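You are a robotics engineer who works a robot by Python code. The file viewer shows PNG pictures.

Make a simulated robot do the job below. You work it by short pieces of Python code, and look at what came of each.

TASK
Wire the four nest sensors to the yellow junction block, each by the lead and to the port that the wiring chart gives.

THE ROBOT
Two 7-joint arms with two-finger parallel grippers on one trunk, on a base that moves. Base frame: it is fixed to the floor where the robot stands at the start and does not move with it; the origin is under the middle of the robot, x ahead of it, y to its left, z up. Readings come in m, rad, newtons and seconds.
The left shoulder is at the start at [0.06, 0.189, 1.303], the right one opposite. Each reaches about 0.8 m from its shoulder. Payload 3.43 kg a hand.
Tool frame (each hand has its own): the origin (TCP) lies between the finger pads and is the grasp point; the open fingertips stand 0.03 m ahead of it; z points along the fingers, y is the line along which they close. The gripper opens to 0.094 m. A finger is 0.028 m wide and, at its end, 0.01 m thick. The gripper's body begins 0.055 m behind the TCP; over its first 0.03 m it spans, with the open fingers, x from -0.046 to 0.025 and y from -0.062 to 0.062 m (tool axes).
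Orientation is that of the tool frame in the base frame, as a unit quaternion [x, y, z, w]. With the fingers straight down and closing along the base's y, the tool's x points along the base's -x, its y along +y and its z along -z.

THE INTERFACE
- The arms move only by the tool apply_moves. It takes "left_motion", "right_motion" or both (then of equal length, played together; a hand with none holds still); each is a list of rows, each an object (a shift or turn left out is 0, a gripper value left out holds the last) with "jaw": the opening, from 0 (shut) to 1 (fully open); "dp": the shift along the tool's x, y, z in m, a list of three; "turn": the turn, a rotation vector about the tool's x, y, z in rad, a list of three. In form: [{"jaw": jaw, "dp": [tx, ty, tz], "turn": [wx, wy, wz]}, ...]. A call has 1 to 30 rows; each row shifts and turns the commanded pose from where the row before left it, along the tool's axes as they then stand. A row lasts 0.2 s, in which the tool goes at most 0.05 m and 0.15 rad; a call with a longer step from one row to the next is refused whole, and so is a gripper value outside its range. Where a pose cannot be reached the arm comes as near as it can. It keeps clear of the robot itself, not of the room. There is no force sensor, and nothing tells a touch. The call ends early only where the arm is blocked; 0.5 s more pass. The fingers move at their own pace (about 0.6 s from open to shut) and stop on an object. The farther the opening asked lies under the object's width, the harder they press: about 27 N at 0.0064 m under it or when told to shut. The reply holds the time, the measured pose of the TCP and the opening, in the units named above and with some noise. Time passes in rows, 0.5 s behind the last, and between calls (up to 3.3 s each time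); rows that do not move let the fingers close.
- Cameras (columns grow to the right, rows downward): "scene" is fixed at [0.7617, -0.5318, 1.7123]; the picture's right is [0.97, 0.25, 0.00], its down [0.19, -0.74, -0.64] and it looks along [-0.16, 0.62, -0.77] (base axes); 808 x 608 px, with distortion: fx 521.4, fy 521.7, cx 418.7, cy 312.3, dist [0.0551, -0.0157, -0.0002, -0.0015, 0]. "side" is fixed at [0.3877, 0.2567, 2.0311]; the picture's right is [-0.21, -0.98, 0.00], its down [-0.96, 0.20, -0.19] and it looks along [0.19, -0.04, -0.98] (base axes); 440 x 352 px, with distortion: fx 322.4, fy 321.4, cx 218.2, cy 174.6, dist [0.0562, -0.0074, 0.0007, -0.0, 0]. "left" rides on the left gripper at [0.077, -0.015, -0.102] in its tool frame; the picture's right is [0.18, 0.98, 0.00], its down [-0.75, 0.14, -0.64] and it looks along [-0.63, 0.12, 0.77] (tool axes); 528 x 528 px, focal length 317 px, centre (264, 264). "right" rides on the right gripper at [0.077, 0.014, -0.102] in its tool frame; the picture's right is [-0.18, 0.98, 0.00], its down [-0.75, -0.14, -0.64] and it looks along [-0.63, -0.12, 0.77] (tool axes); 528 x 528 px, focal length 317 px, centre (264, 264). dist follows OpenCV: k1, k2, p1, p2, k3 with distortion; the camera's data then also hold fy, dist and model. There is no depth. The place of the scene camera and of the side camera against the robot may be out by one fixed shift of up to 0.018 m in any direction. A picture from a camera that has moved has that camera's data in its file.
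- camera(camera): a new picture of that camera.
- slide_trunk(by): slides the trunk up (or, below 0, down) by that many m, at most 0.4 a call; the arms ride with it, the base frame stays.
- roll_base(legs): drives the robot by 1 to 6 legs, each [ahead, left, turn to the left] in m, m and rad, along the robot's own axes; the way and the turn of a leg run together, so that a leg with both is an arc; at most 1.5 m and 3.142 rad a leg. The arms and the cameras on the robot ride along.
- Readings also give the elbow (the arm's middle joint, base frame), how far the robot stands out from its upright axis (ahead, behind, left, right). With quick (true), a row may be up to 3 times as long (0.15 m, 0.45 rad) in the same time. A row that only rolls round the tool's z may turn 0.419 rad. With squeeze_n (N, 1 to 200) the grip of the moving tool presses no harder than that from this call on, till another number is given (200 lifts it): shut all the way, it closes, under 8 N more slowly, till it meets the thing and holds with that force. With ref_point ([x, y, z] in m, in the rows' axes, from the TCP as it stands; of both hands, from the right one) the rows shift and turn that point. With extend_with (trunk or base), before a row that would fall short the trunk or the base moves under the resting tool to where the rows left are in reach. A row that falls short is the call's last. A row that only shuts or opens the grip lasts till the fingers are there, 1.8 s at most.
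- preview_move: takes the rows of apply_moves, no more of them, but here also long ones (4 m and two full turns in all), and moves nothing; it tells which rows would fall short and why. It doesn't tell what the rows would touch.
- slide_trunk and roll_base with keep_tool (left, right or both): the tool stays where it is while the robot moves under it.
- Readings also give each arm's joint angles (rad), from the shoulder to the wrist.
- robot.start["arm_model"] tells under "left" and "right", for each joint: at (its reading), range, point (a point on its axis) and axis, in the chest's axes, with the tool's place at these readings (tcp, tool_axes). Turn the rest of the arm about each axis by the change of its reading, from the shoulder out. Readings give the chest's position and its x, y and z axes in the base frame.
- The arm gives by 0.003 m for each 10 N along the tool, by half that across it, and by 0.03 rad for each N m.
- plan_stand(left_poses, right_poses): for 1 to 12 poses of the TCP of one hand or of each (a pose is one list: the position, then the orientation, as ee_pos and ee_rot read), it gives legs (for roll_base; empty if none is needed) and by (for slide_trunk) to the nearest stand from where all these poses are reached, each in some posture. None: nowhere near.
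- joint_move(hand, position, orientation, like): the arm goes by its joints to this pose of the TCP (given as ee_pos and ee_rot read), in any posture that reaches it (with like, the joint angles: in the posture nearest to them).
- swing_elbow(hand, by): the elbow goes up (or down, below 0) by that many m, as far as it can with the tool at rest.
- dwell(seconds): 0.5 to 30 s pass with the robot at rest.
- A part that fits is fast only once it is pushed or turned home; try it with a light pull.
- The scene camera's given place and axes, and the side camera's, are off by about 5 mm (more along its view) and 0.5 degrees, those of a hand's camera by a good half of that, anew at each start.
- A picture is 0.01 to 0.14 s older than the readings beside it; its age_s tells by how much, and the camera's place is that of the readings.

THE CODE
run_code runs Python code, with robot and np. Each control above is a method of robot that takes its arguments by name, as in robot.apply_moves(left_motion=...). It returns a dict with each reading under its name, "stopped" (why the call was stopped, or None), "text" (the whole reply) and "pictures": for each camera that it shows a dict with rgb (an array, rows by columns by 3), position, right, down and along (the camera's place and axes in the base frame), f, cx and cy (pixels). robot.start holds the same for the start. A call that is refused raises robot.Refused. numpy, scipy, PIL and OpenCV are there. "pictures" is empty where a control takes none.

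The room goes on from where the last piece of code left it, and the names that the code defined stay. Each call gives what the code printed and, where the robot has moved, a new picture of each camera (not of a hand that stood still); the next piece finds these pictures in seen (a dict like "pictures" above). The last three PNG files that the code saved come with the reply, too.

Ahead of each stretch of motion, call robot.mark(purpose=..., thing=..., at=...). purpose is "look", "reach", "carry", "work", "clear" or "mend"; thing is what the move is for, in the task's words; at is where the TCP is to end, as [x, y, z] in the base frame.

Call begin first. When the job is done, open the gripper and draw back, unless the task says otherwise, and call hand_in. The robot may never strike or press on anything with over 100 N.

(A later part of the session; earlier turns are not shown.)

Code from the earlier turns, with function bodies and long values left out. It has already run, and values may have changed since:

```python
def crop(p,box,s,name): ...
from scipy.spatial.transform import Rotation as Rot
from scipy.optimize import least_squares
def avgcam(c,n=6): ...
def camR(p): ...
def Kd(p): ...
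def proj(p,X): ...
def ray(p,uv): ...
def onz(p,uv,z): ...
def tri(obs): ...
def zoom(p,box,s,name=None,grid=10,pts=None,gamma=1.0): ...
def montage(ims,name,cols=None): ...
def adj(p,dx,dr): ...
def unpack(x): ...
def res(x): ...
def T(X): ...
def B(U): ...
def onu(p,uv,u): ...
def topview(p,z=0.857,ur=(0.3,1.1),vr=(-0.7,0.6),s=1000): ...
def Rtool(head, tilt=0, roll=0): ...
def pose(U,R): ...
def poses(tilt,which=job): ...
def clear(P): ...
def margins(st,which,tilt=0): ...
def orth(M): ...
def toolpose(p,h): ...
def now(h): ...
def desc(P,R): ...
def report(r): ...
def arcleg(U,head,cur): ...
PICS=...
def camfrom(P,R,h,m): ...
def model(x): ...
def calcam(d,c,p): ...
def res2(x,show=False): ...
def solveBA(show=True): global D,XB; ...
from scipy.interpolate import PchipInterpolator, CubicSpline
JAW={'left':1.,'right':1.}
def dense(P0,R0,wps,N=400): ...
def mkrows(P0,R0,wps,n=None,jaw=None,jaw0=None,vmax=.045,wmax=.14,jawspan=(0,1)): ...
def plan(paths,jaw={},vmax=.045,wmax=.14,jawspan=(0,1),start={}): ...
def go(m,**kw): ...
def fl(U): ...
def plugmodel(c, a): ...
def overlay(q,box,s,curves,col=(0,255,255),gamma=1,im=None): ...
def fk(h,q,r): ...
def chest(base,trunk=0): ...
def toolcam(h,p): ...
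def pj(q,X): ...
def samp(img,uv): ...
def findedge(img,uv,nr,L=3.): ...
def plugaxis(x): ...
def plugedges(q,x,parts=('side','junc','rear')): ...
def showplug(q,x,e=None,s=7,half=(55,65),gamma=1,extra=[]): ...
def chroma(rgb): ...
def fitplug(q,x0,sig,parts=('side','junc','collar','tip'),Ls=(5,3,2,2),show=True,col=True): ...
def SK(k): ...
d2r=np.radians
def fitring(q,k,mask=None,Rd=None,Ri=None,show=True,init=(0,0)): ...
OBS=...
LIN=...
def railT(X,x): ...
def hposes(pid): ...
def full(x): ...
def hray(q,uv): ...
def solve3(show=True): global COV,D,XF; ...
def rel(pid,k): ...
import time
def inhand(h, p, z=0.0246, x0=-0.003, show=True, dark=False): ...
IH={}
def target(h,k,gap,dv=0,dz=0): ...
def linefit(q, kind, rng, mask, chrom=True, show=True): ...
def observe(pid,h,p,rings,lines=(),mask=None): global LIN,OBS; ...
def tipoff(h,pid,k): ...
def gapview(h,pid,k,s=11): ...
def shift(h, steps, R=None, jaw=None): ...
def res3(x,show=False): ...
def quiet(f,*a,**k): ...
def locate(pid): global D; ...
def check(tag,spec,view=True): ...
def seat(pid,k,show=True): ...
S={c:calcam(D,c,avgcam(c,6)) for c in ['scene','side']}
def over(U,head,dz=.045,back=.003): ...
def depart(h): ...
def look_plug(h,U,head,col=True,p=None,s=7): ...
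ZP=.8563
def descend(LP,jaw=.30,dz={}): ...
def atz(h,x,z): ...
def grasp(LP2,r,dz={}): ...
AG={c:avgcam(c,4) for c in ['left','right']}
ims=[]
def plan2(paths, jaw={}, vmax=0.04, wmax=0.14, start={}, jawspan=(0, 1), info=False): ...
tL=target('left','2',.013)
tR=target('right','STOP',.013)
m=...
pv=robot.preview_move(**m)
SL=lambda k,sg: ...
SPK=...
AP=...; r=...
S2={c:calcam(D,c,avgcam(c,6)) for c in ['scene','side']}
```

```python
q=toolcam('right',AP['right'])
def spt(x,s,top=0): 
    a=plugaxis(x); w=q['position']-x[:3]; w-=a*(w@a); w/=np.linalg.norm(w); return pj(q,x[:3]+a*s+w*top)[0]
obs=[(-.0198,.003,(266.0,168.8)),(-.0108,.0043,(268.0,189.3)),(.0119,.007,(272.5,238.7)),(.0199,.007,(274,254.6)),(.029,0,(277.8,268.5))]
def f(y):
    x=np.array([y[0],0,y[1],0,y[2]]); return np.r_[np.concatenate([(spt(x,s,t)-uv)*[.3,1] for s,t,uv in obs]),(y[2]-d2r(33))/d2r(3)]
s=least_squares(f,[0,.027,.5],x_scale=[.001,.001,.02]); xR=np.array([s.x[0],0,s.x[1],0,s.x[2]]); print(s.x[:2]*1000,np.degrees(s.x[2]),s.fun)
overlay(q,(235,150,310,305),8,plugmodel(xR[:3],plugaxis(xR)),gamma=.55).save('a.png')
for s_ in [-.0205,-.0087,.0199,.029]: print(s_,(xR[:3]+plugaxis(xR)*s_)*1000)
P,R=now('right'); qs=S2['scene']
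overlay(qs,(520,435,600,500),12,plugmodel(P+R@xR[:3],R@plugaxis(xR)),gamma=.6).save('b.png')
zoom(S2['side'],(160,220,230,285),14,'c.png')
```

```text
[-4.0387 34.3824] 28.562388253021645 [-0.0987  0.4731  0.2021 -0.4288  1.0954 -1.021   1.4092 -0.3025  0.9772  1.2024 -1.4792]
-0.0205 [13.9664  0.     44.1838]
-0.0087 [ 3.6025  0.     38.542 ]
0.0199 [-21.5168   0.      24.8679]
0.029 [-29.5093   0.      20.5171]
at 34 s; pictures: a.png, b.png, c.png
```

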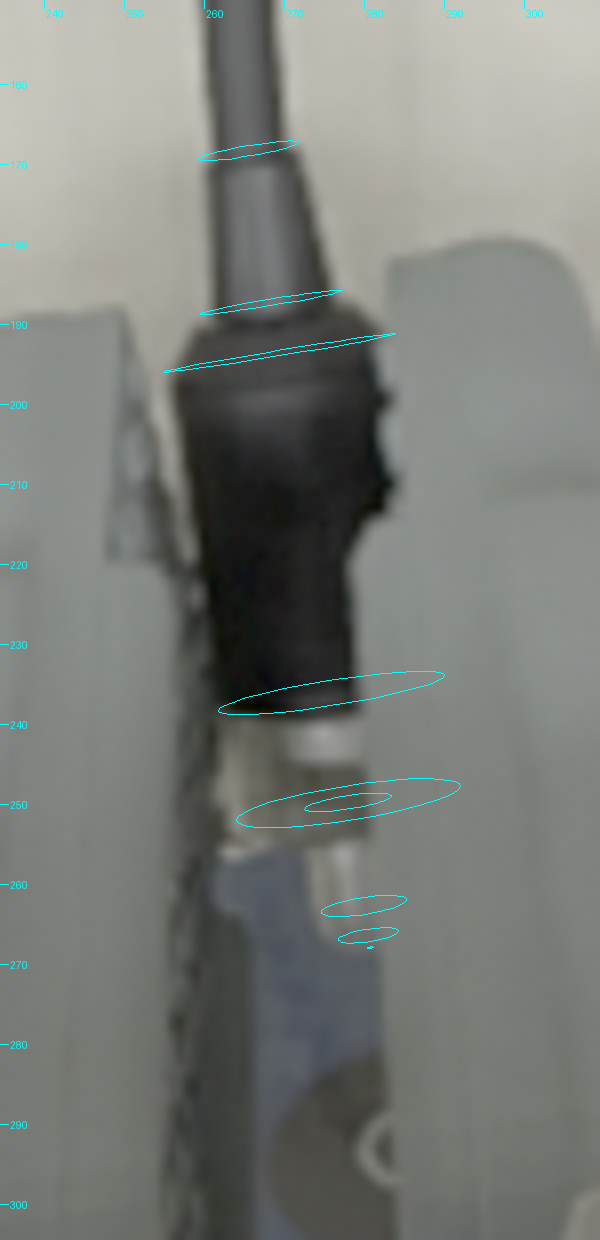

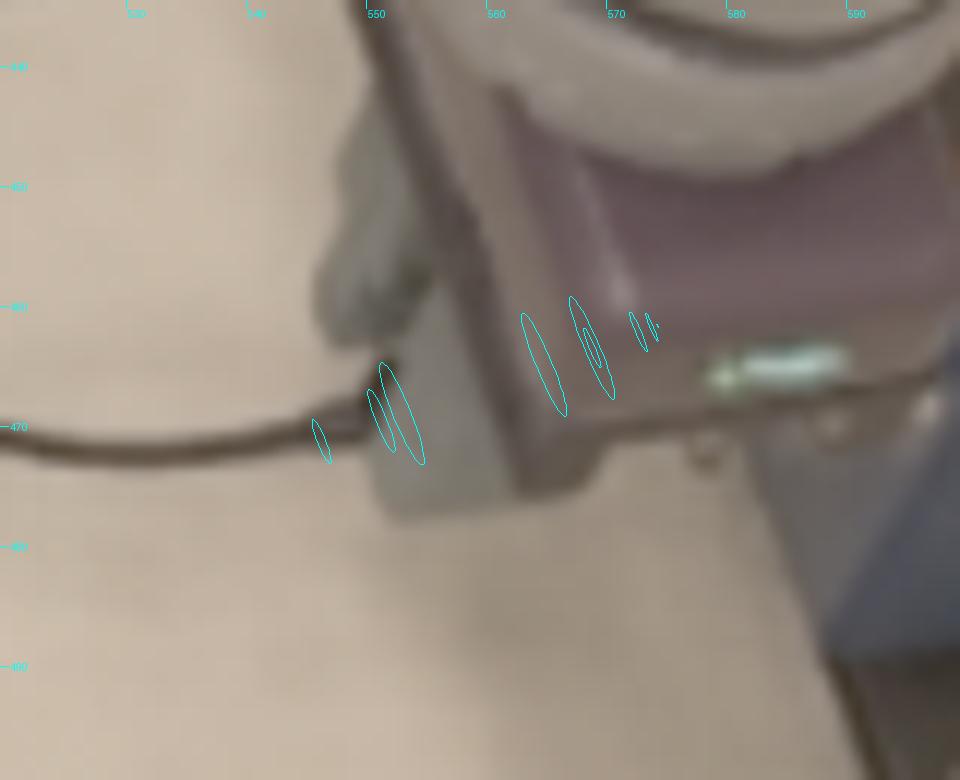

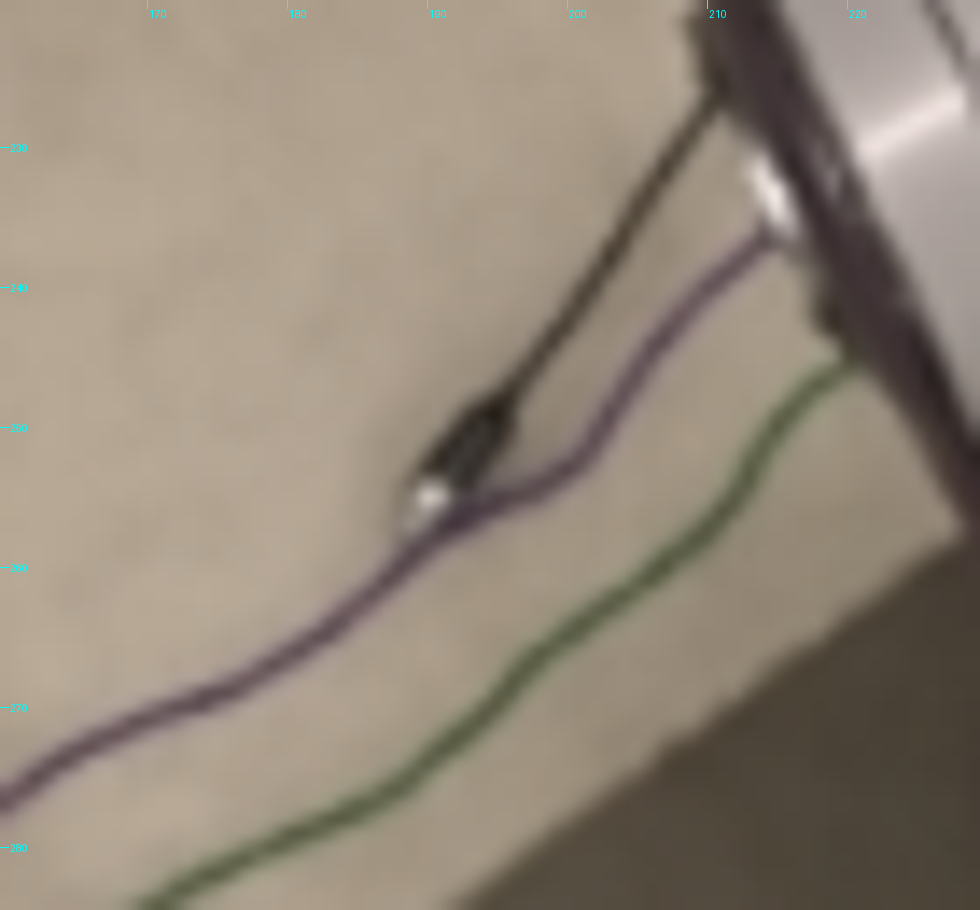

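```python
m=plan2({'right':[([.745,-.50,.912],Rtool(d2r(-28))),([.695,-.565,.905],Rtool(d2r(-62))),([.652,-.612,.902],Rtool(d2r(-80)))],
         'left':[([.71,.02,.955],Rtool(d2r(28))),([.60,.09,.955],Rtool(d2r(72))),([.525,.125,.935],Rtool(d2r(100)))]},jaw={'left':.32},vmax=.025,wmax=.115)
print(len(m['left_motion'])); pv=robot.preview_move(**m); print(pv['text'])
if 'every row' in pv['text']:
    robot.mark(purpose='mend',thing='black lead: fresh grip on both plugs',at=fl([.652,-.612,.902]))
    r=go(m)
```

```text
18
every row is in reach
stopped: None t 38.4 base [0.2882, -0.0064, 0.386] trunk [-0.874, 0.116]
left uvz [0.527  0.1238 0.9367] head 100.11 tilt -0.27 roll 0.27 read [0.5283 0.1243 0.9372] grip 0.0302 q [0.307, 0.351, 1.223, 1.698, -0.033, -0.129, 1.491]
right uvz [ 0.6523 -0.6125  0.9043] head -79.79 tilt -0.06 roll -0.16 read [ 0.6516 -0.611   0.9049] grip 0.013 q [0.714, 1.197, 0.243, 1.302, 0.0, 0.401, 0.663]
at 38 s; pictures: scene, right, left, side
```

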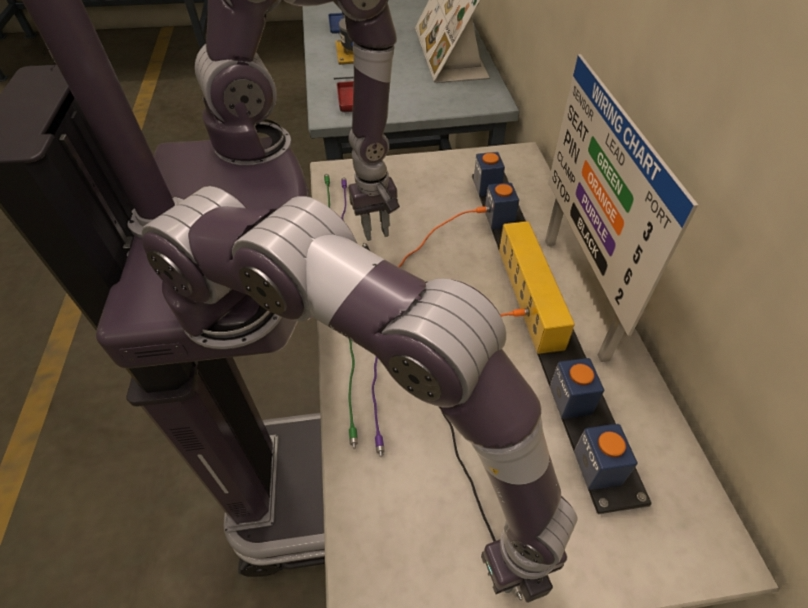

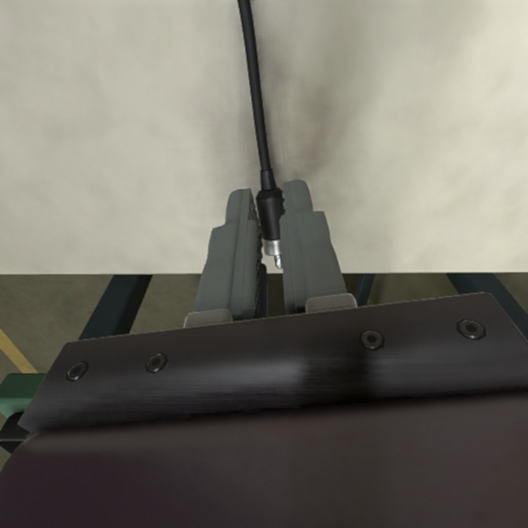

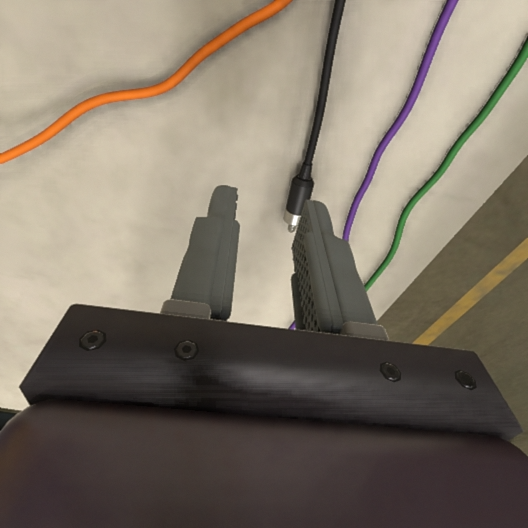

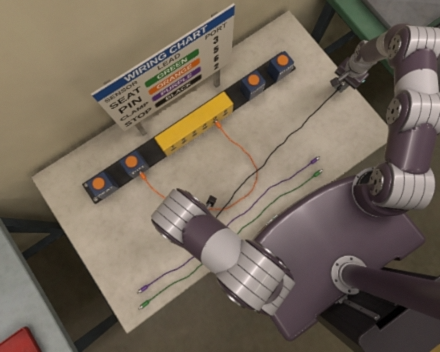

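```python
p=avgcam('left',4); q=calcam(D,'left',p); U=T(onz(q,(298.5,194),ZP)); U2=T(onz(q,(291.5,228),ZP)); print(U,np.degrees(np.arctan2(*(U2-U)[1::-1])))
LP={'left':look_plug('left',U,np.arctan2(*(U2-U)[1::-1]),col=False,p=p)}; LP['left'][3].save('a.png')
for uv in [(348,232),(362,190),(376,155),(408,110)]: print('purple',T(onz(q,uv,.852)))
```

```text
[0.5021 0.129  0.8563] 104.13922395327101
plug in tool: xyz mm [-9.0547 23.8367 80.5206] yaw,pitch deg [2.2465 0.2536] sd [0.1386 0.0637 0.2029] [0.235  0.0292] rms 0.49
left plug at [0.5016 0.1281 0.8563] head 102.4
purple [0.456  0.1453 0.852 ]
purple [0.4641 0.1141 0.852 ]
purple [0.4685 0.0917 0.852 ]
purple [0.4663 0.0644 0.852 ]
at 38 s; pictures: a.png
```

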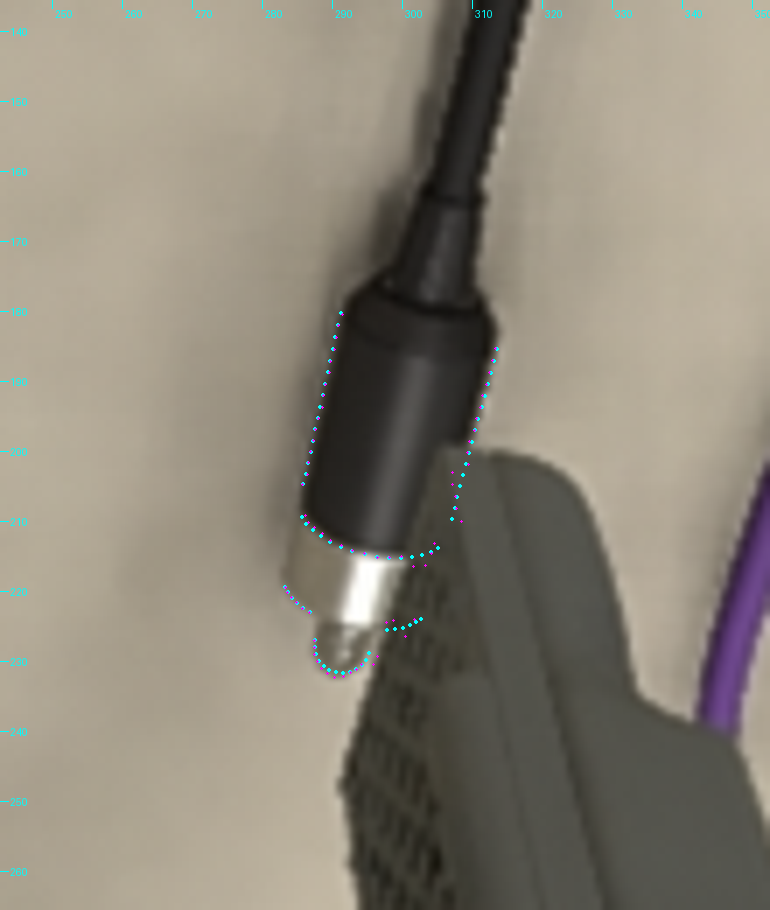

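```python
ZG=.8825
mL=descend(LP,jaw=.29)['left_motion']; n=len(mL); print(n)
dz=[.004,.004,.002,.003,.006,.003]; jw=[0,0,.2,.26,.28,.28]
mR=[{'dp':[0,0,d],'jaw':j} for d,j in zip(dz,jw)]
while len(mL)<len(mR): mL.append({})
while len(mR)<len(mL): mR.append({})
m={'left_motion':mL,'right_motion':mR}; pv=robot.preview_move(**m); print(pv['text'])
if 'every row' in pv['text']:
    r=go(m)
    P,R=now('right')
    LP2={'left':look_plug('left',LP['left'][1],LP['left'][2],col=False),'right':look_plug('right',T(P+R@[-.004,0,.026]),d2r(-80),col=False)}
    montage([LP2[h][3] for h in LP2],'a.png')
```

```text
6
every row is in reach
stopped: None t 40.4 base [0.2882, -0.0064, 0.386] trunk [-0.874, 0.116]
left uvz [0.5002 0.1239 0.8826] head 102.29 tilt 0.10 roll -0.16 read [0.5013 0.1268 0.8823] grip 0.0277 q [0.349, 0.543, 1.325, 1.541, 0.003, -0.272, 1.452]
right uvz [ 0.652  -0.6125  0.8838] head -79.92 tilt 0.21 roll -0.45 read [ 0.6518 -0.61    0.8846] grip 0.0259 q [0.707, 1.264, 0.241, 1.248, -0.019, 0.391, 0.686]
plug in tool: xyz mm [-3.9383 -1.6812 27.0957] yaw,pitch deg [-0.598  -0.0961] sd [0.4861 0.0784 0.5818] [0.1665 0.0303] rms 0.42
left plug at [0.5011 0.1281 0.8555] head 101.7
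plug in tool: xyz mm [-7.0942 -0.4644 28.7271] yaw,pitch deg [-3.273  -0.1976] sd [0.5982 0.0872 0.7241] [0.2176 0.0318] rms 0.50
right plug at [ 0.6525 -0.6197  0.8551] head -83.2
at 40 s; pictures: scene, right, left, side, a.png
```

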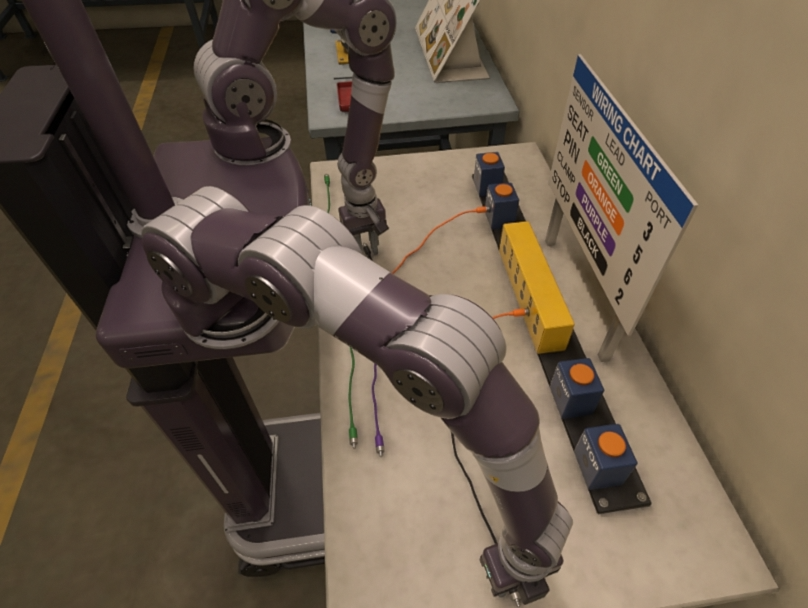

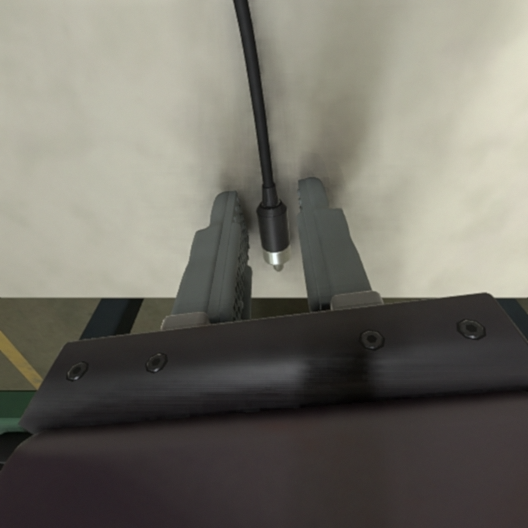

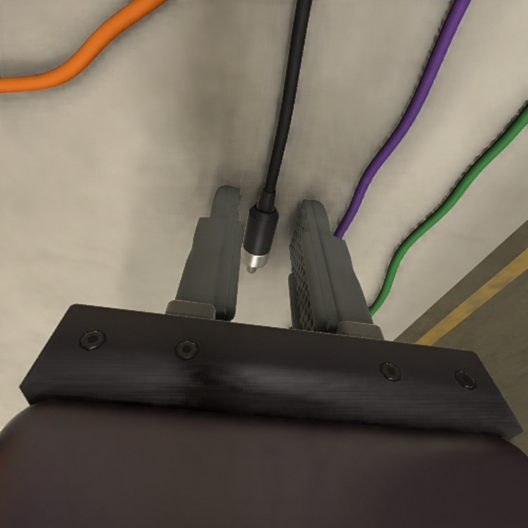

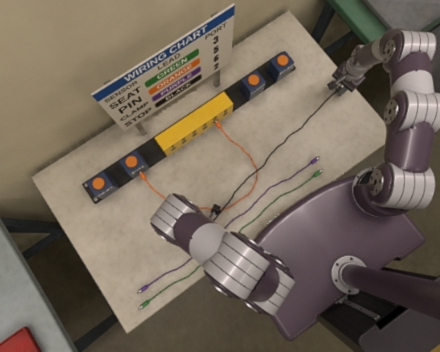

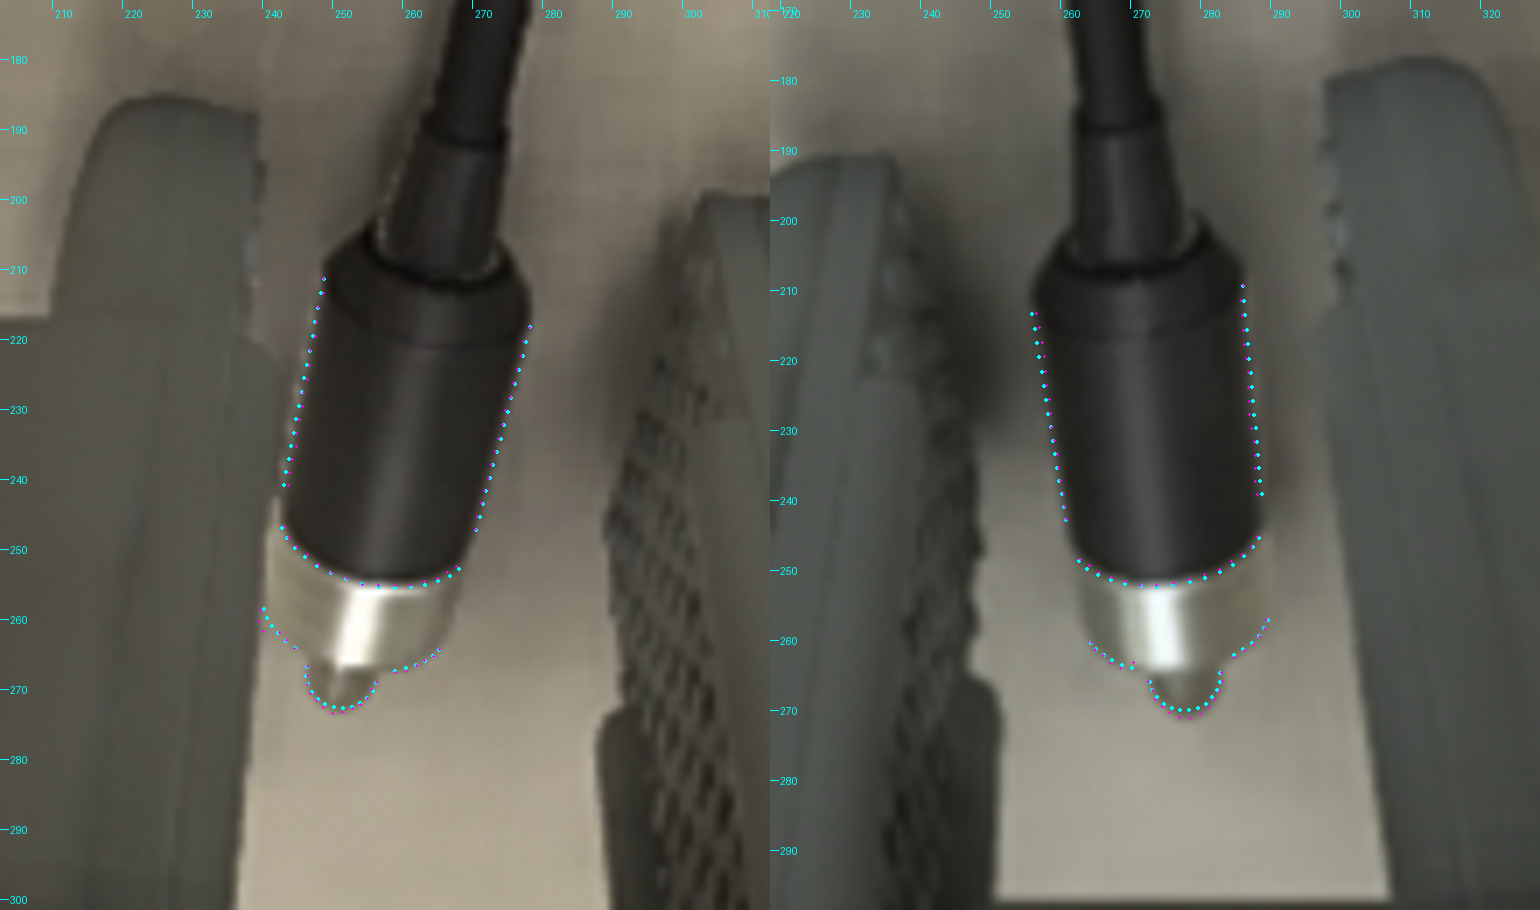

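```python
def grasp(LP2,r,zt=.8790,xt=-.0015):
    m={}
    for h,(x,Wp,hd,_,st) in LP2.items():
        zz=(st[0][2]+r[h+'_ee_pos'][2])/2; c=atz(h,x,zz-ZP); dp=np.array([c[0]-xt,c[1],zz-zt]); print(h,'plug',c*1000,'dp',dp*1000)
        m[h+'_motion']=[{'dp':[float(dp[0]),float(dp[1]),float(dp[2]*.4)],'turn':[0,0,float(-x[3])],'jaw':.25},{'dp':[0,0,float(dp[2]*.6)],'jaw':.21},{'jaw':0}]
    return m
def gripped(r):
    global AG
    AG={c:avgcam(c,4) for c in ['left','right']}; ims=[]
    for h in AG:
        zz=(toolpose(AG[h],h)[0][2]+r[h+'_ee_pos'][2])/2; print(h,'z in hand',zz-ZP)
        x,e=inhand(h,AG[h],z=max(zz-ZP,.0225),x0=-.0015); IH[h]=x; ims.append(showplug(toolcam(h,AG[h]),x,e,s=7,half=(40,55),gamma=.6,extra=plugmodel(x[:3],plugaxis(x))[:3]))
    montage(ims,'a.png')
r=go(grasp(LP2,r)); gripped(r)
```

```text
left plug [-3.3289 -1.7877 26.1499] dp [-1.8289 -1.7877  3.4499]
right plug [-6.5653 -0.3941 27.8982] dp [-5.0653 -0.3941  5.1982]
stopped: None t 41.6 base [0.2882, -0.0064, 0.386] trunk [-0.874, 0.116]
left uvz [0.5013 0.1275 0.8794] head 101.81 tilt 0.05 roll -0.00 read [0.502  0.1285 0.8804] grip 0.0132 q [0.361, 0.559, 1.319, 1.525, 0.002, -0.262, 1.433]
right uvz [ 0.6534 -0.6169  0.8797] head -83.25 tilt -0.09 roll -0.03 read [ 0.6519 -0.6158  0.8804] grip 0.013 q [0.719, 1.288, 0.229, 1.216, 0.0, 0.41, 0.717]
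left z in hand 0.023584756005451513
left body centre in tool [-0.368   0.     23.5848] rms 0.06 5
right z in hand 0.023746395751059635
right body centre in tool [ 1.0191  0.     23.7464] rms 0.09 5
at 42 s; pictures: scene, right, left, side, a.png
```

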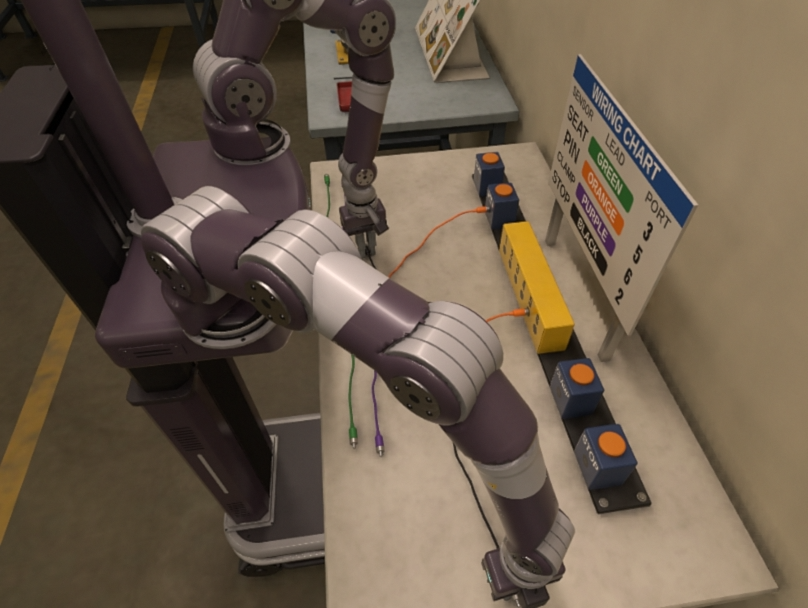

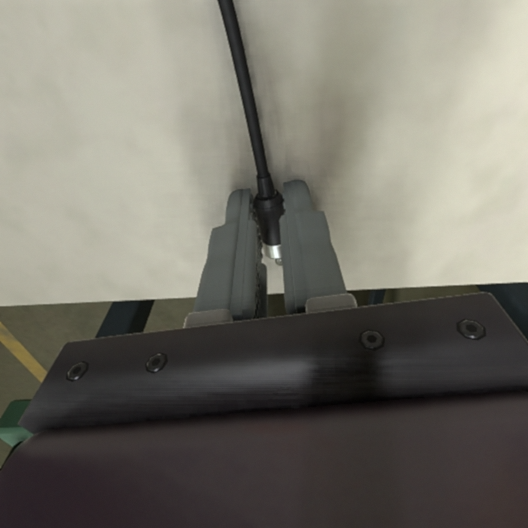

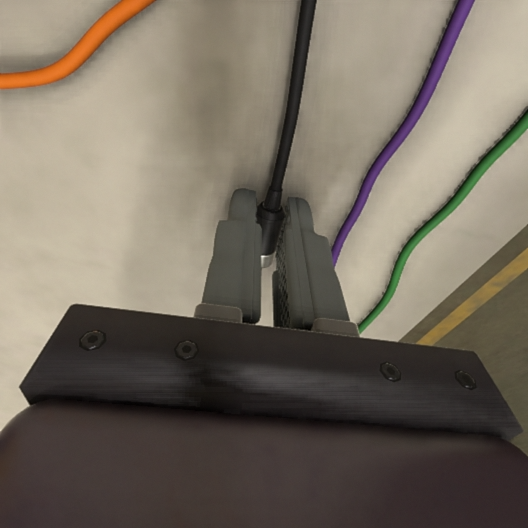

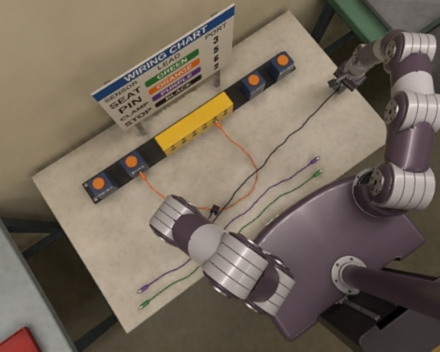

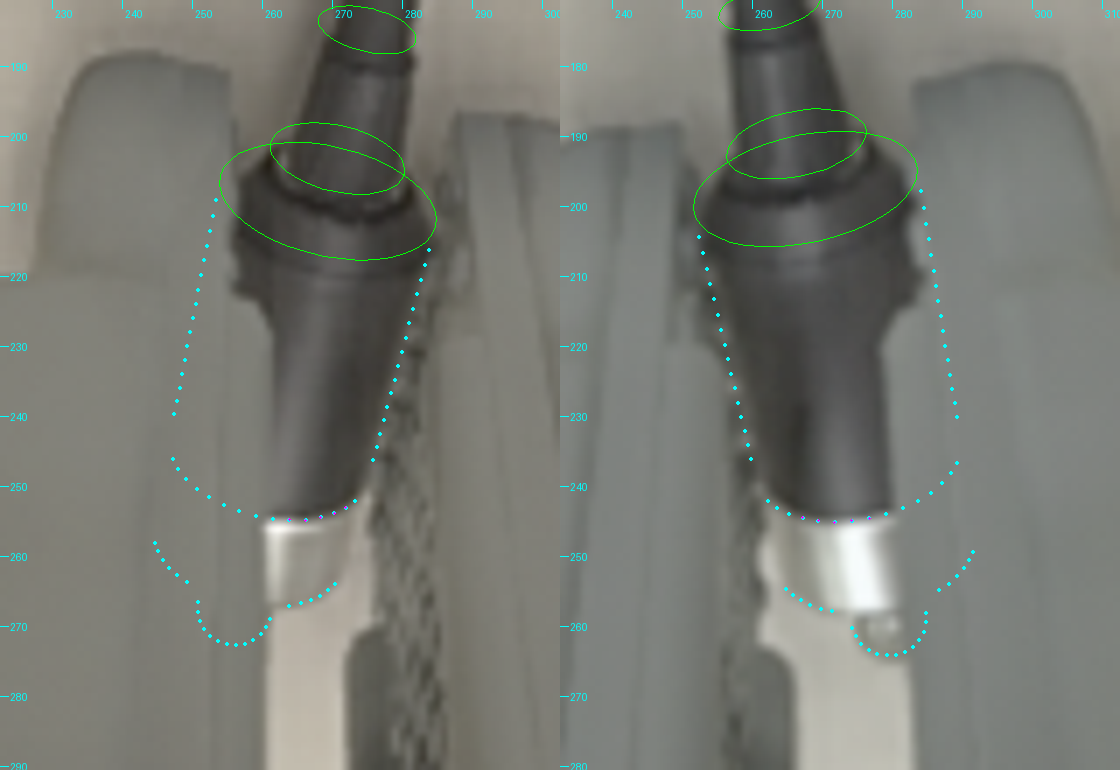

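```python
tL=target('left','2',.013); tR=target('right','STOP',.013)
m=plan2({'left':[([.506,.112,.886],Rtool(d2r(101))),([.545,.082,.908],Rtool(d2r(97)))],
         'right':[([.653,-.602,.886],Rtool(d2r(-83))),([.668,-.578,.908],Rtool(d2r(-80)))]},vmax=.016,wmax=.1,info=True)
robot.mark(purpose='carry',thing='black lead to port 2 and sensor STOP',at=fl(tR[0]))
r=go(m)
ims=[]
for h in ['left','right']:
    p=avgcam(h,3); x,e=inhand(h,p,z=IH[h][2],x0=IH[h][0]); ims.append(showplug(toolcam(h,p),x,e,s=7,half=(40,55),gamma=.6,extra=plugmodel(x[:3],plugaxis(x))[:3]))
montage(ims,'a.png')
```

```text
spacing [0.76  0.751 0.73  0.709 0.692 0.679 0.673 0.671]
stopped: None t 43.3 base [0.2882, -0.0064, 0.386] trunk [-0.874, 0.116]
left uvz [0.5457 0.0808 0.9082] head 96.76 tilt 0.30 roll -0.39 read [0.5476 0.0812 0.9071] grip 0.0132 q [0.091, 0.473, 1.239, 1.573, 0.028, -0.152, 1.592]
right uvz [ 0.6671 -0.5796  0.9056] head -80.35 tilt 0.18 roll -0.36 read [ 0.6662 -0.5786  0.9043] grip 0.013 q [0.632, 1.164, 0.271, 1.339, -0.016, 0.368, 0.766]
left body centre in tool [-0.4036  0.     23.5848] rms 0.08 5
right body centre in tool [ 1.01    0.     23.7464] rms 0.11 5
at 43 s; pictures: scene, right, left, side, a.png
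```

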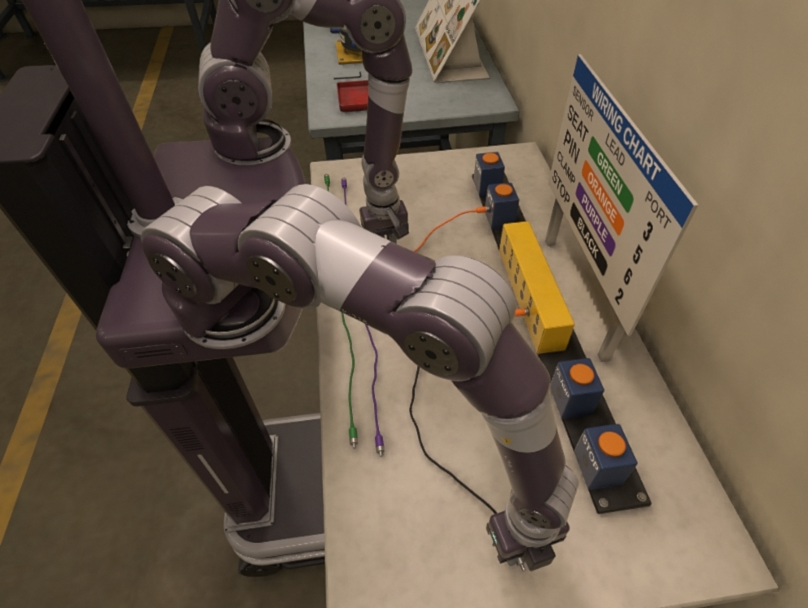

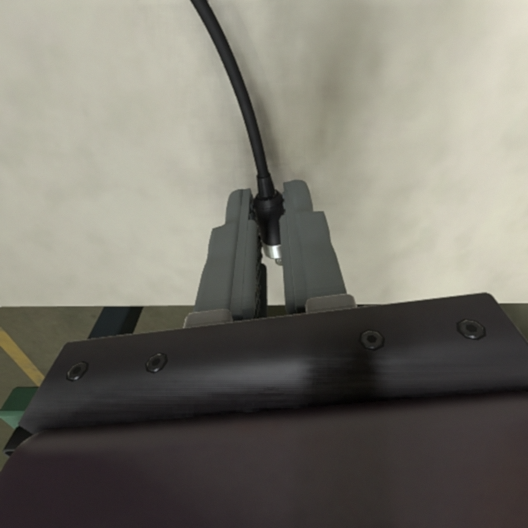

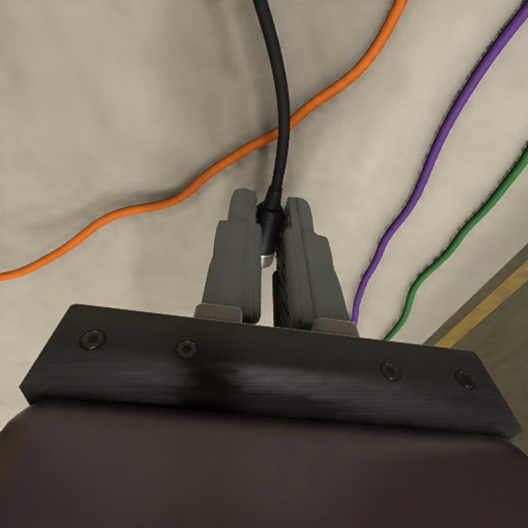

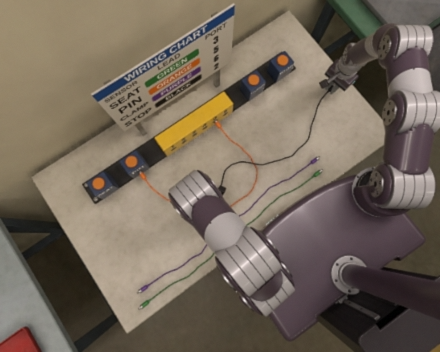

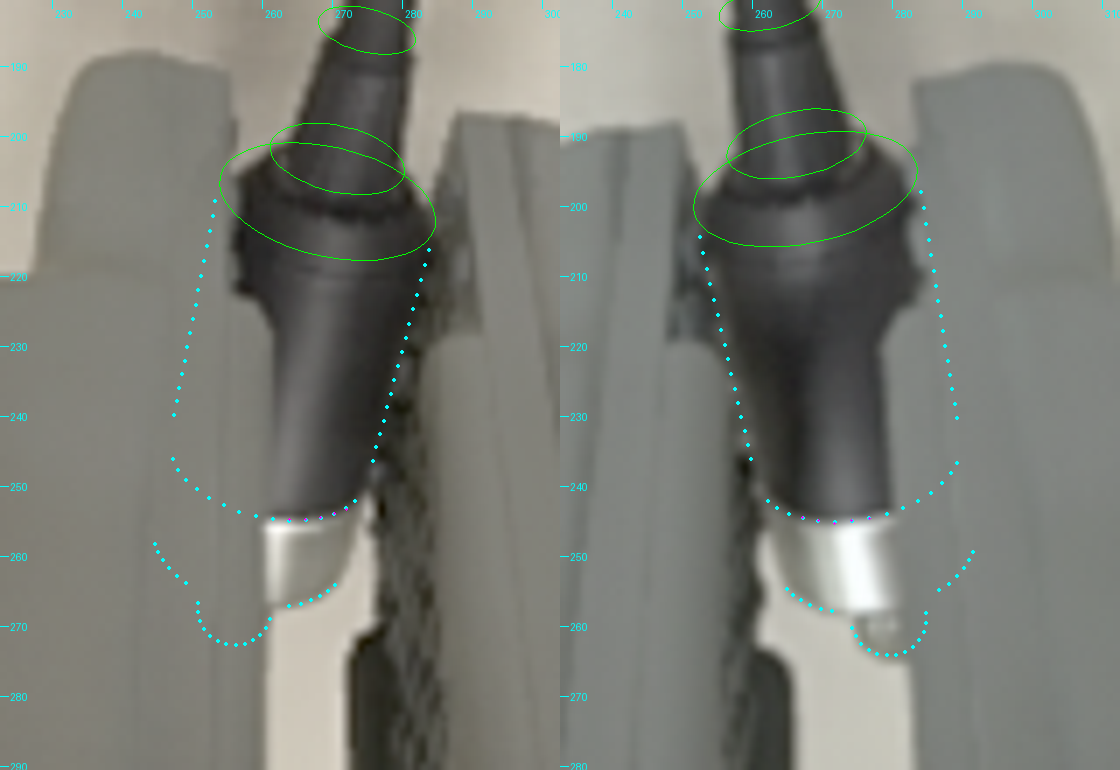

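```python
m=plan2({'left':[([.64,.038,.925],Rtool(d2r(70))),([.728,0.0,.928],Rtool(d2r(25))),(tL[0]+[-.010,0,.002],Rtool(d2r(2))),tL],
         'right':[([.70,-.54,.925],Rtool(d2r(-58))),([.74,-.485,.928],Rtool(d2r(-22))),(tR[0]+[-.010,0,.002],Rtool(d2r(-2))),tR]},vmax=.028,wmax=.12,info=True)
print(len(m['left_motion'])); pv=robot.preview_move(**m); print(pv['text'])
SPK={'left':('2',[('3',.15),('4',.15),('1',.4)],[SL('B',1),(('z',),(.02,.065)),(('z',),(-.12,-.05))]),
     'right':('STOP',[('STOP',.4)],[SL('STOP',1),(('z',),(-.36,-.31))])}
if 'every row' in pv['text']:
    r=go(m)
    AP={h:avgcam(h,4) for h in SPK}
    montage([observe(h[0].upper()+'k1',h,AP[h],*SPK[h][1:]) for h in SPK],'b.png',1)
    for h in SPK: inhand(h,AP[h],z=IH[h][2],x0=IH[h][0])
```

```text
spacing [0.671 0.664 0.644 0.622 0.601 0.582 0.565 0.549 0.533 0.519 0.506 0.494 0.485 0.476 0.468 0.462 0.461 0.461]
17
every row is in reach
stopped: None t 47.2 base [0.2882, -0.0064, 0.386] trunk [-0.874, 0.116]
left uvz [ 0.7693 -0.0043  0.9198] head 0.44 tilt -0.08 roll 0.10 read [ 0.7693 -0.005   0.9206] grip 0.0132 q [-0.136, 0.958, 0.675, 0.995, 0.0, 0.51, 0.162]
right uvz [ 0.7696 -0.4678  0.9239] head 0.47 tilt 0.47 roll 0.31 read [ 0.7699 -0.4657  0.923 ] grip 0.013 q [0.312, 1.183, 0.251, 1.185, 0.014, 0.513, -0.351]
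3 dv,dz,Rd,Ri mm [ 1.0231 -1.4154 10.5492  3.5839] uv [160.7403 275.559 ] n 72 72 rms 0.21
4 dv,dz,Rd,Ri mm [ 0.8247 -1.3829 10.6435  3.5722] uv [ 67.0527 262.7735] n 72 72 rms 0.32
1 dv,dz,Rd,Ri mm [ 1.6846 -1.3154 10.45    3.56  ] uv [330.3181 298.9094] n 4 0 rms 0.05
('v', 'B', 1, -0.001) n 22 off px -1.77 mad 0.06 [384.1105 302.4605]
('z',) n 9 off px 0.85 mad 0.04 [348.7184 263.5159]
('z',) n 25 off px 0.47 mad 0.06 [120.468  229.1596]
STOP dv,dz,Rd,Ri mm [ 0.841   2.4958 10.4576  3.5562] uv [284.7247 282.7658] n 15 18 rms 0.26
('v', 'STOP', 1, -0.001) n 18 off px -0.50 mad 0.21 [345.0015 263.3985]
('z',) n 16 off px -0.91 mad 0.09 [495.0359 214.0926]
left body centre in tool [-0.369   0.     23.5848] rms 0.09 5
right body centre in tool [ 1.1663  0.     23.7464] rms 0.08 5
at 47 s; pictures: scene, right, left, side, b.png
```

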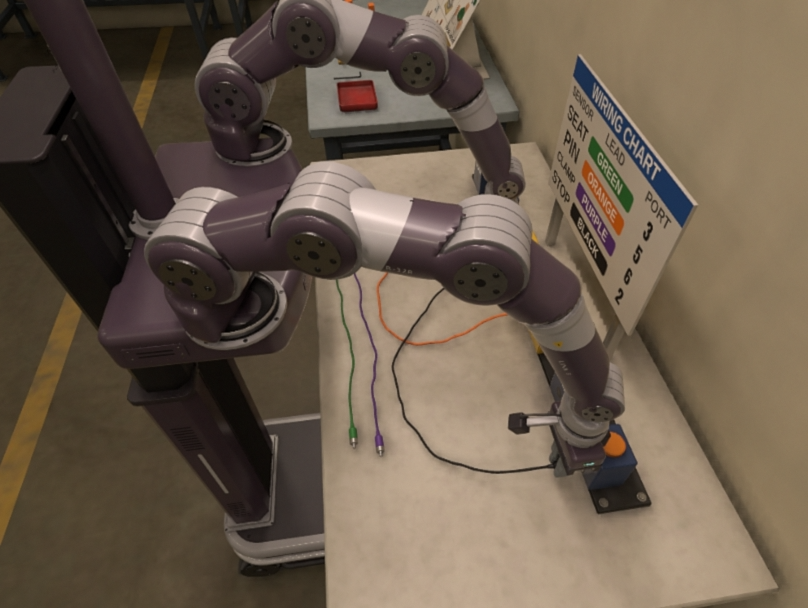

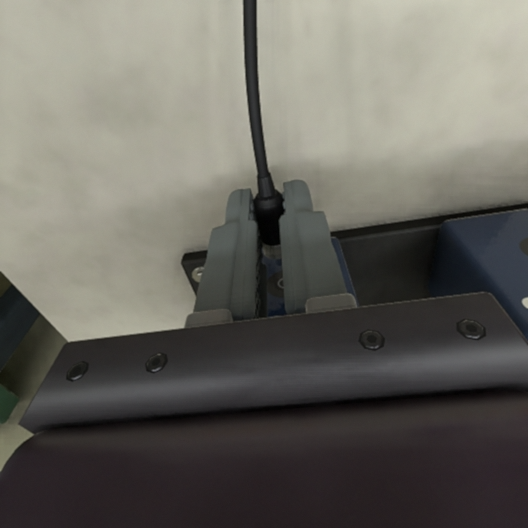

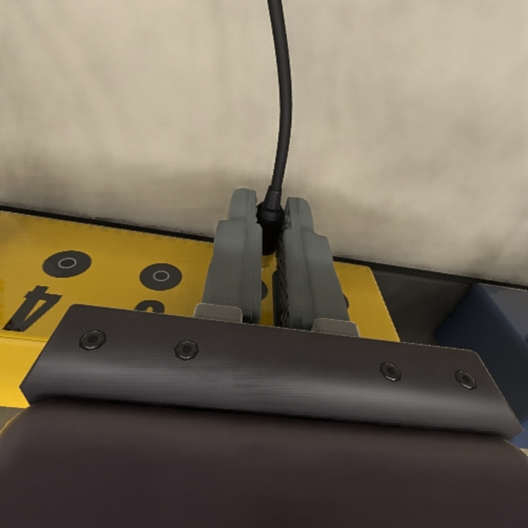

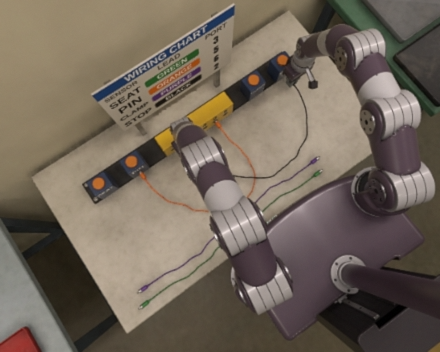

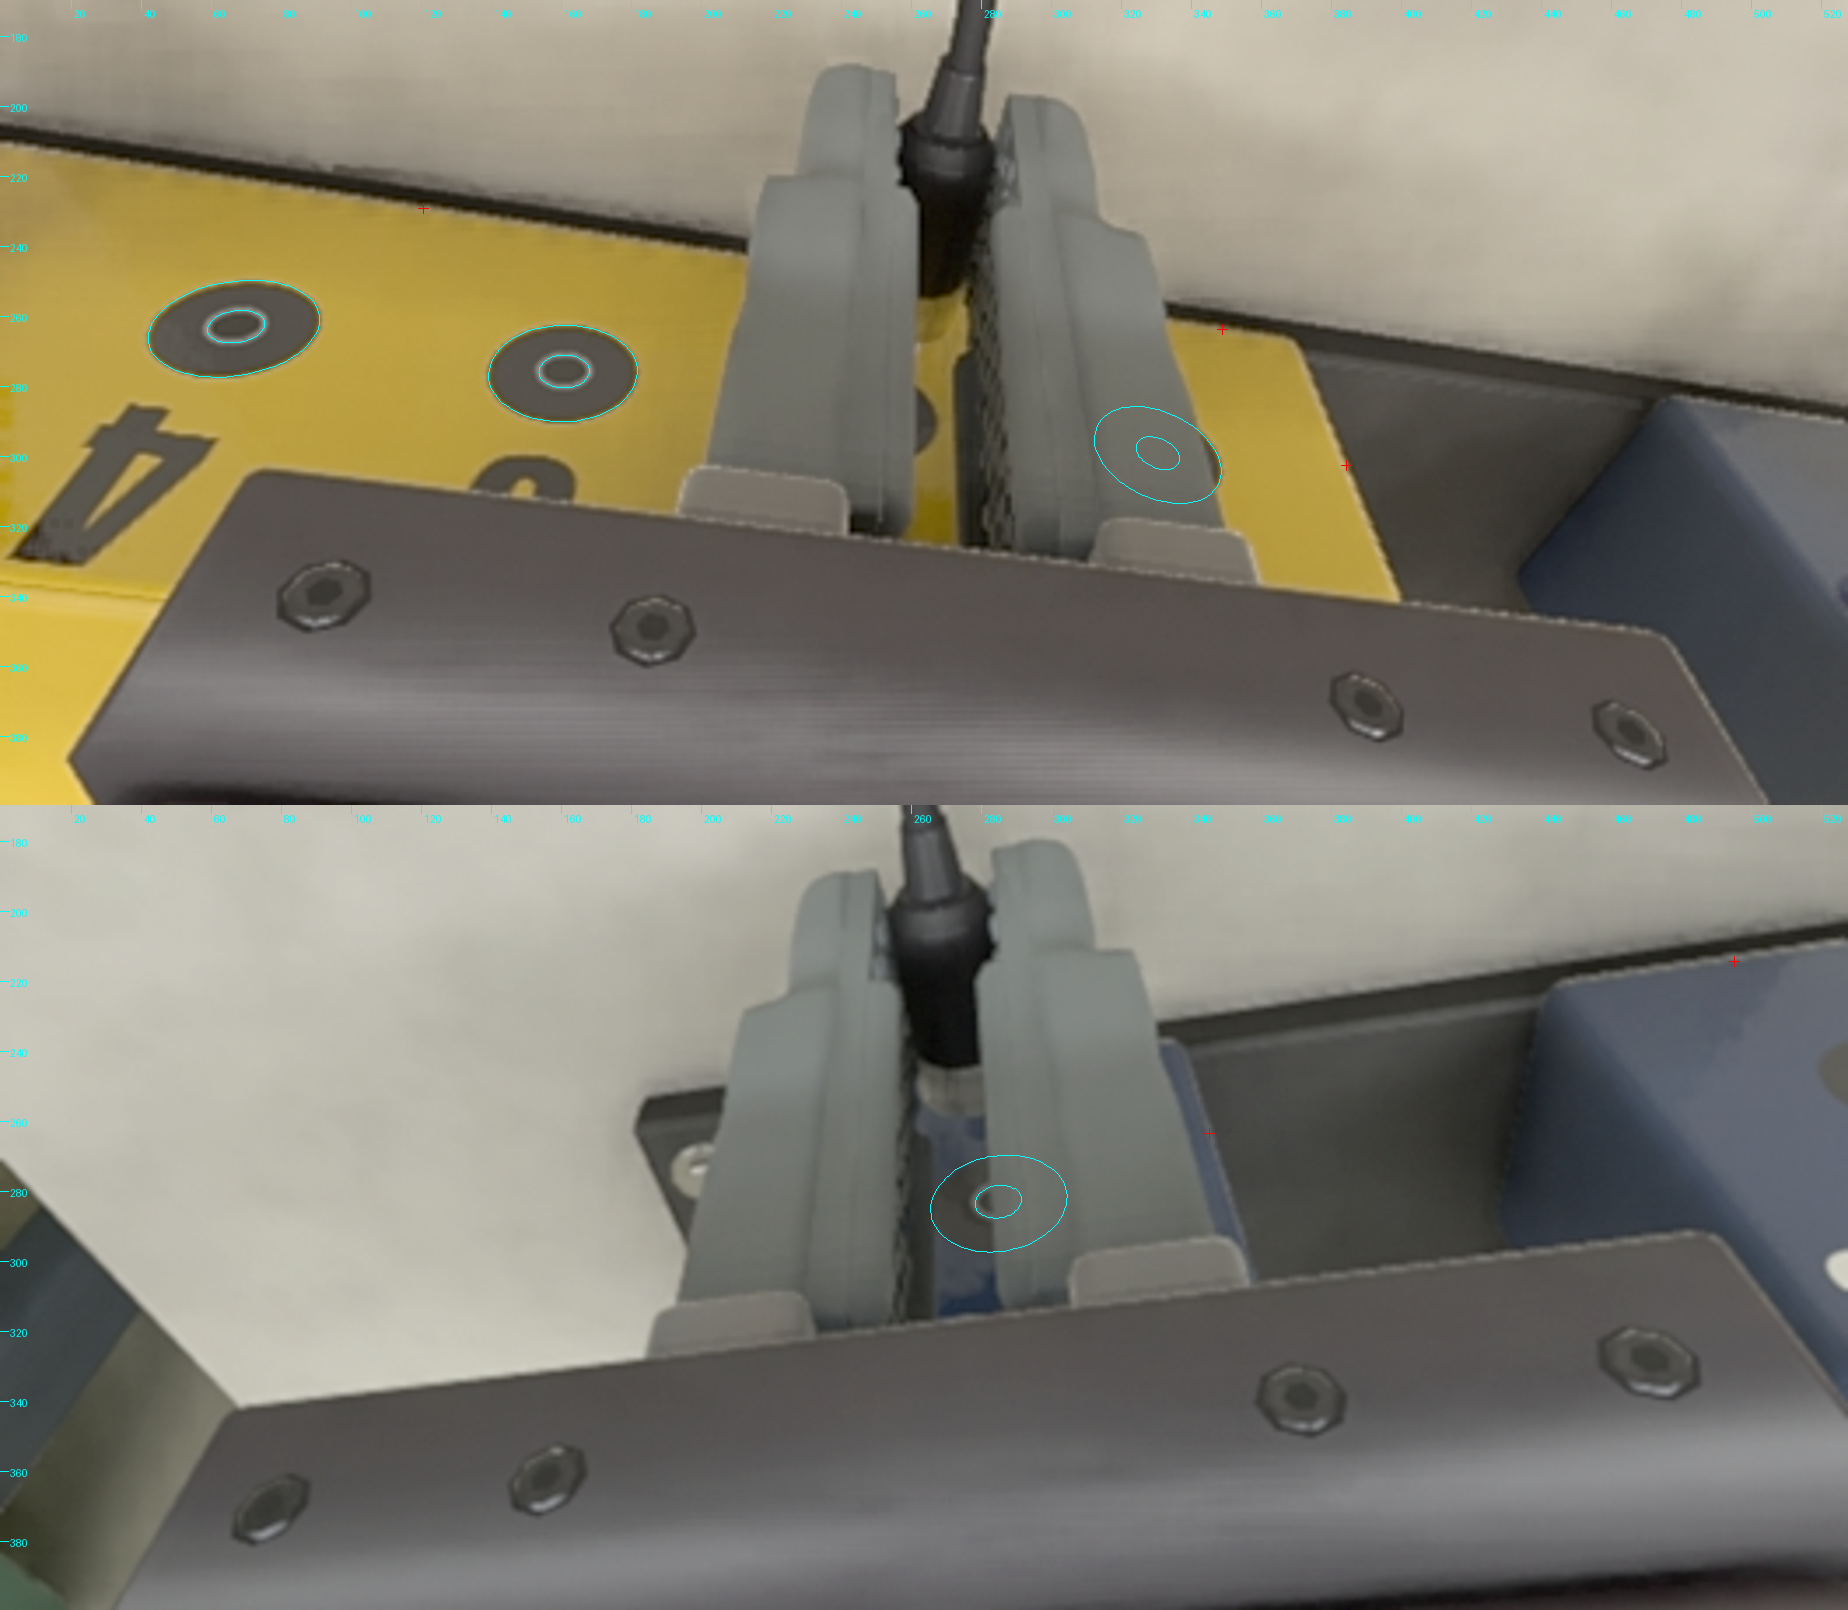

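```python
SPK={'left':('2',[('3',.15),('4',.15)],[SL('B',1),(('z',),(.02,.065)),(('z',),(-.12,-.05))]),
     'right':('STOP',[('STOP',.35),('CLAMP',.8)],[SL('STOP',1),(('z',),(-.36,-.31))])}
for h in SPK: observe(h[0].upper()+'k1',h,AP[h],*SPK[h][1:])
for pid in ['L8','R8','L9','R9','L10','R10','L11','R11']:
    PICS.pop(pid); OBS=[o for o in OBS if o[0]!=pid]; LIN=[l for l in LIN if l[0]!=pid]
t0=time.time(); solve3(); print(time.time()-t0)
for h in SPK: IH[h]=inhand(h,AP[h],z=IH[h][2],x0=IH[h][0])[0]
oL=tipoff('left','Lk1','2'); oR=tipoff('right','Rk1','STOP')
montage([gapview('left','Lk1','2'),gapview('right','Rk1','STOP')],'a.png')
```

```text
3 dv,dz,Rd,Ri mm [ 1.0231 -1.4154 10.5492  3.5839] uv [160.7403 275.559 ] n 72 72 rms 0.21
4 dv,dz,Rd,Ri mm [ 0.8247 -1.3829 10.6435  3.5722] uv [ 67.0527 262.7735] n 72 72 rms 0.32
('v', 'B', 1, -0.001) n 22 off px -0.55 mad 0.05 [383.8292 301.7156]
('z',) n 9 off px 0.79 mad 0.03 [347.4336 263.3086]
('z',) n 25 off px 0.40 mad 0.05 [118.9914 228.9351]
STOP dv,dz,Rd,Ri mm [ 0.841   2.4958 10.4576  3.5562] uv [284.7247 282.7658] n 15 18 rms 0.26
CLAMP dv,dz,Rd,Ri mm [-1.7501  2.7873 10.4498  3.56  ] uv [545.4311 248.7815] n 15 0 rms 0.11
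('z',) n 17 off px -0.62 mad 0.11 [492.4212 214.4798]
cost 32.0 336 174
left [ 0.0011 -0.0009  0.0015 -0.0001  0.002  -0.0011]
right [-0.0023 -0.0038  0.0023  0.0018  0.0001 -0.0049]
uf,yaw,zs,vc,pit,sA,sB,ub,zb,zp,fw,fz
 [ 0.8107  0.0041  0.8978 -0.0757  0.0461  0.2607  0.3915  0.8403  0.9508  0.8575  0.026   0.0292] 
 [0.0005 0.0011 0.0011 0.0004 0.0002 0.0004 0.0006 0.0008 0.0014 0.0014 0.0003 0.001 ] zr,hw,hb [0.8635 0.0348 0.1507]
10.606695175170898
left body centre in tool [-0.4066  0.     23.5848] rms 0.09 5
right body centre in tool [ 1.1942  0.     23.7464] rms 0.10 5
left socket 2 minus tip, mm (u,v,z): [11.2638 -1.7614  0.9369] | uvz [ 0.77   -0.0052  0.9205] head 0.40 tilt -0.05 roll 0.11
right socket STOP minus tip, mm (u,v,z): [16.3937  0.2437 -2.0378] | uvz [ 0.7682 -0.4679  0.9234] head 0.50 tilt 0.46 roll 0.29
at 47 s; pictures: a.png
```

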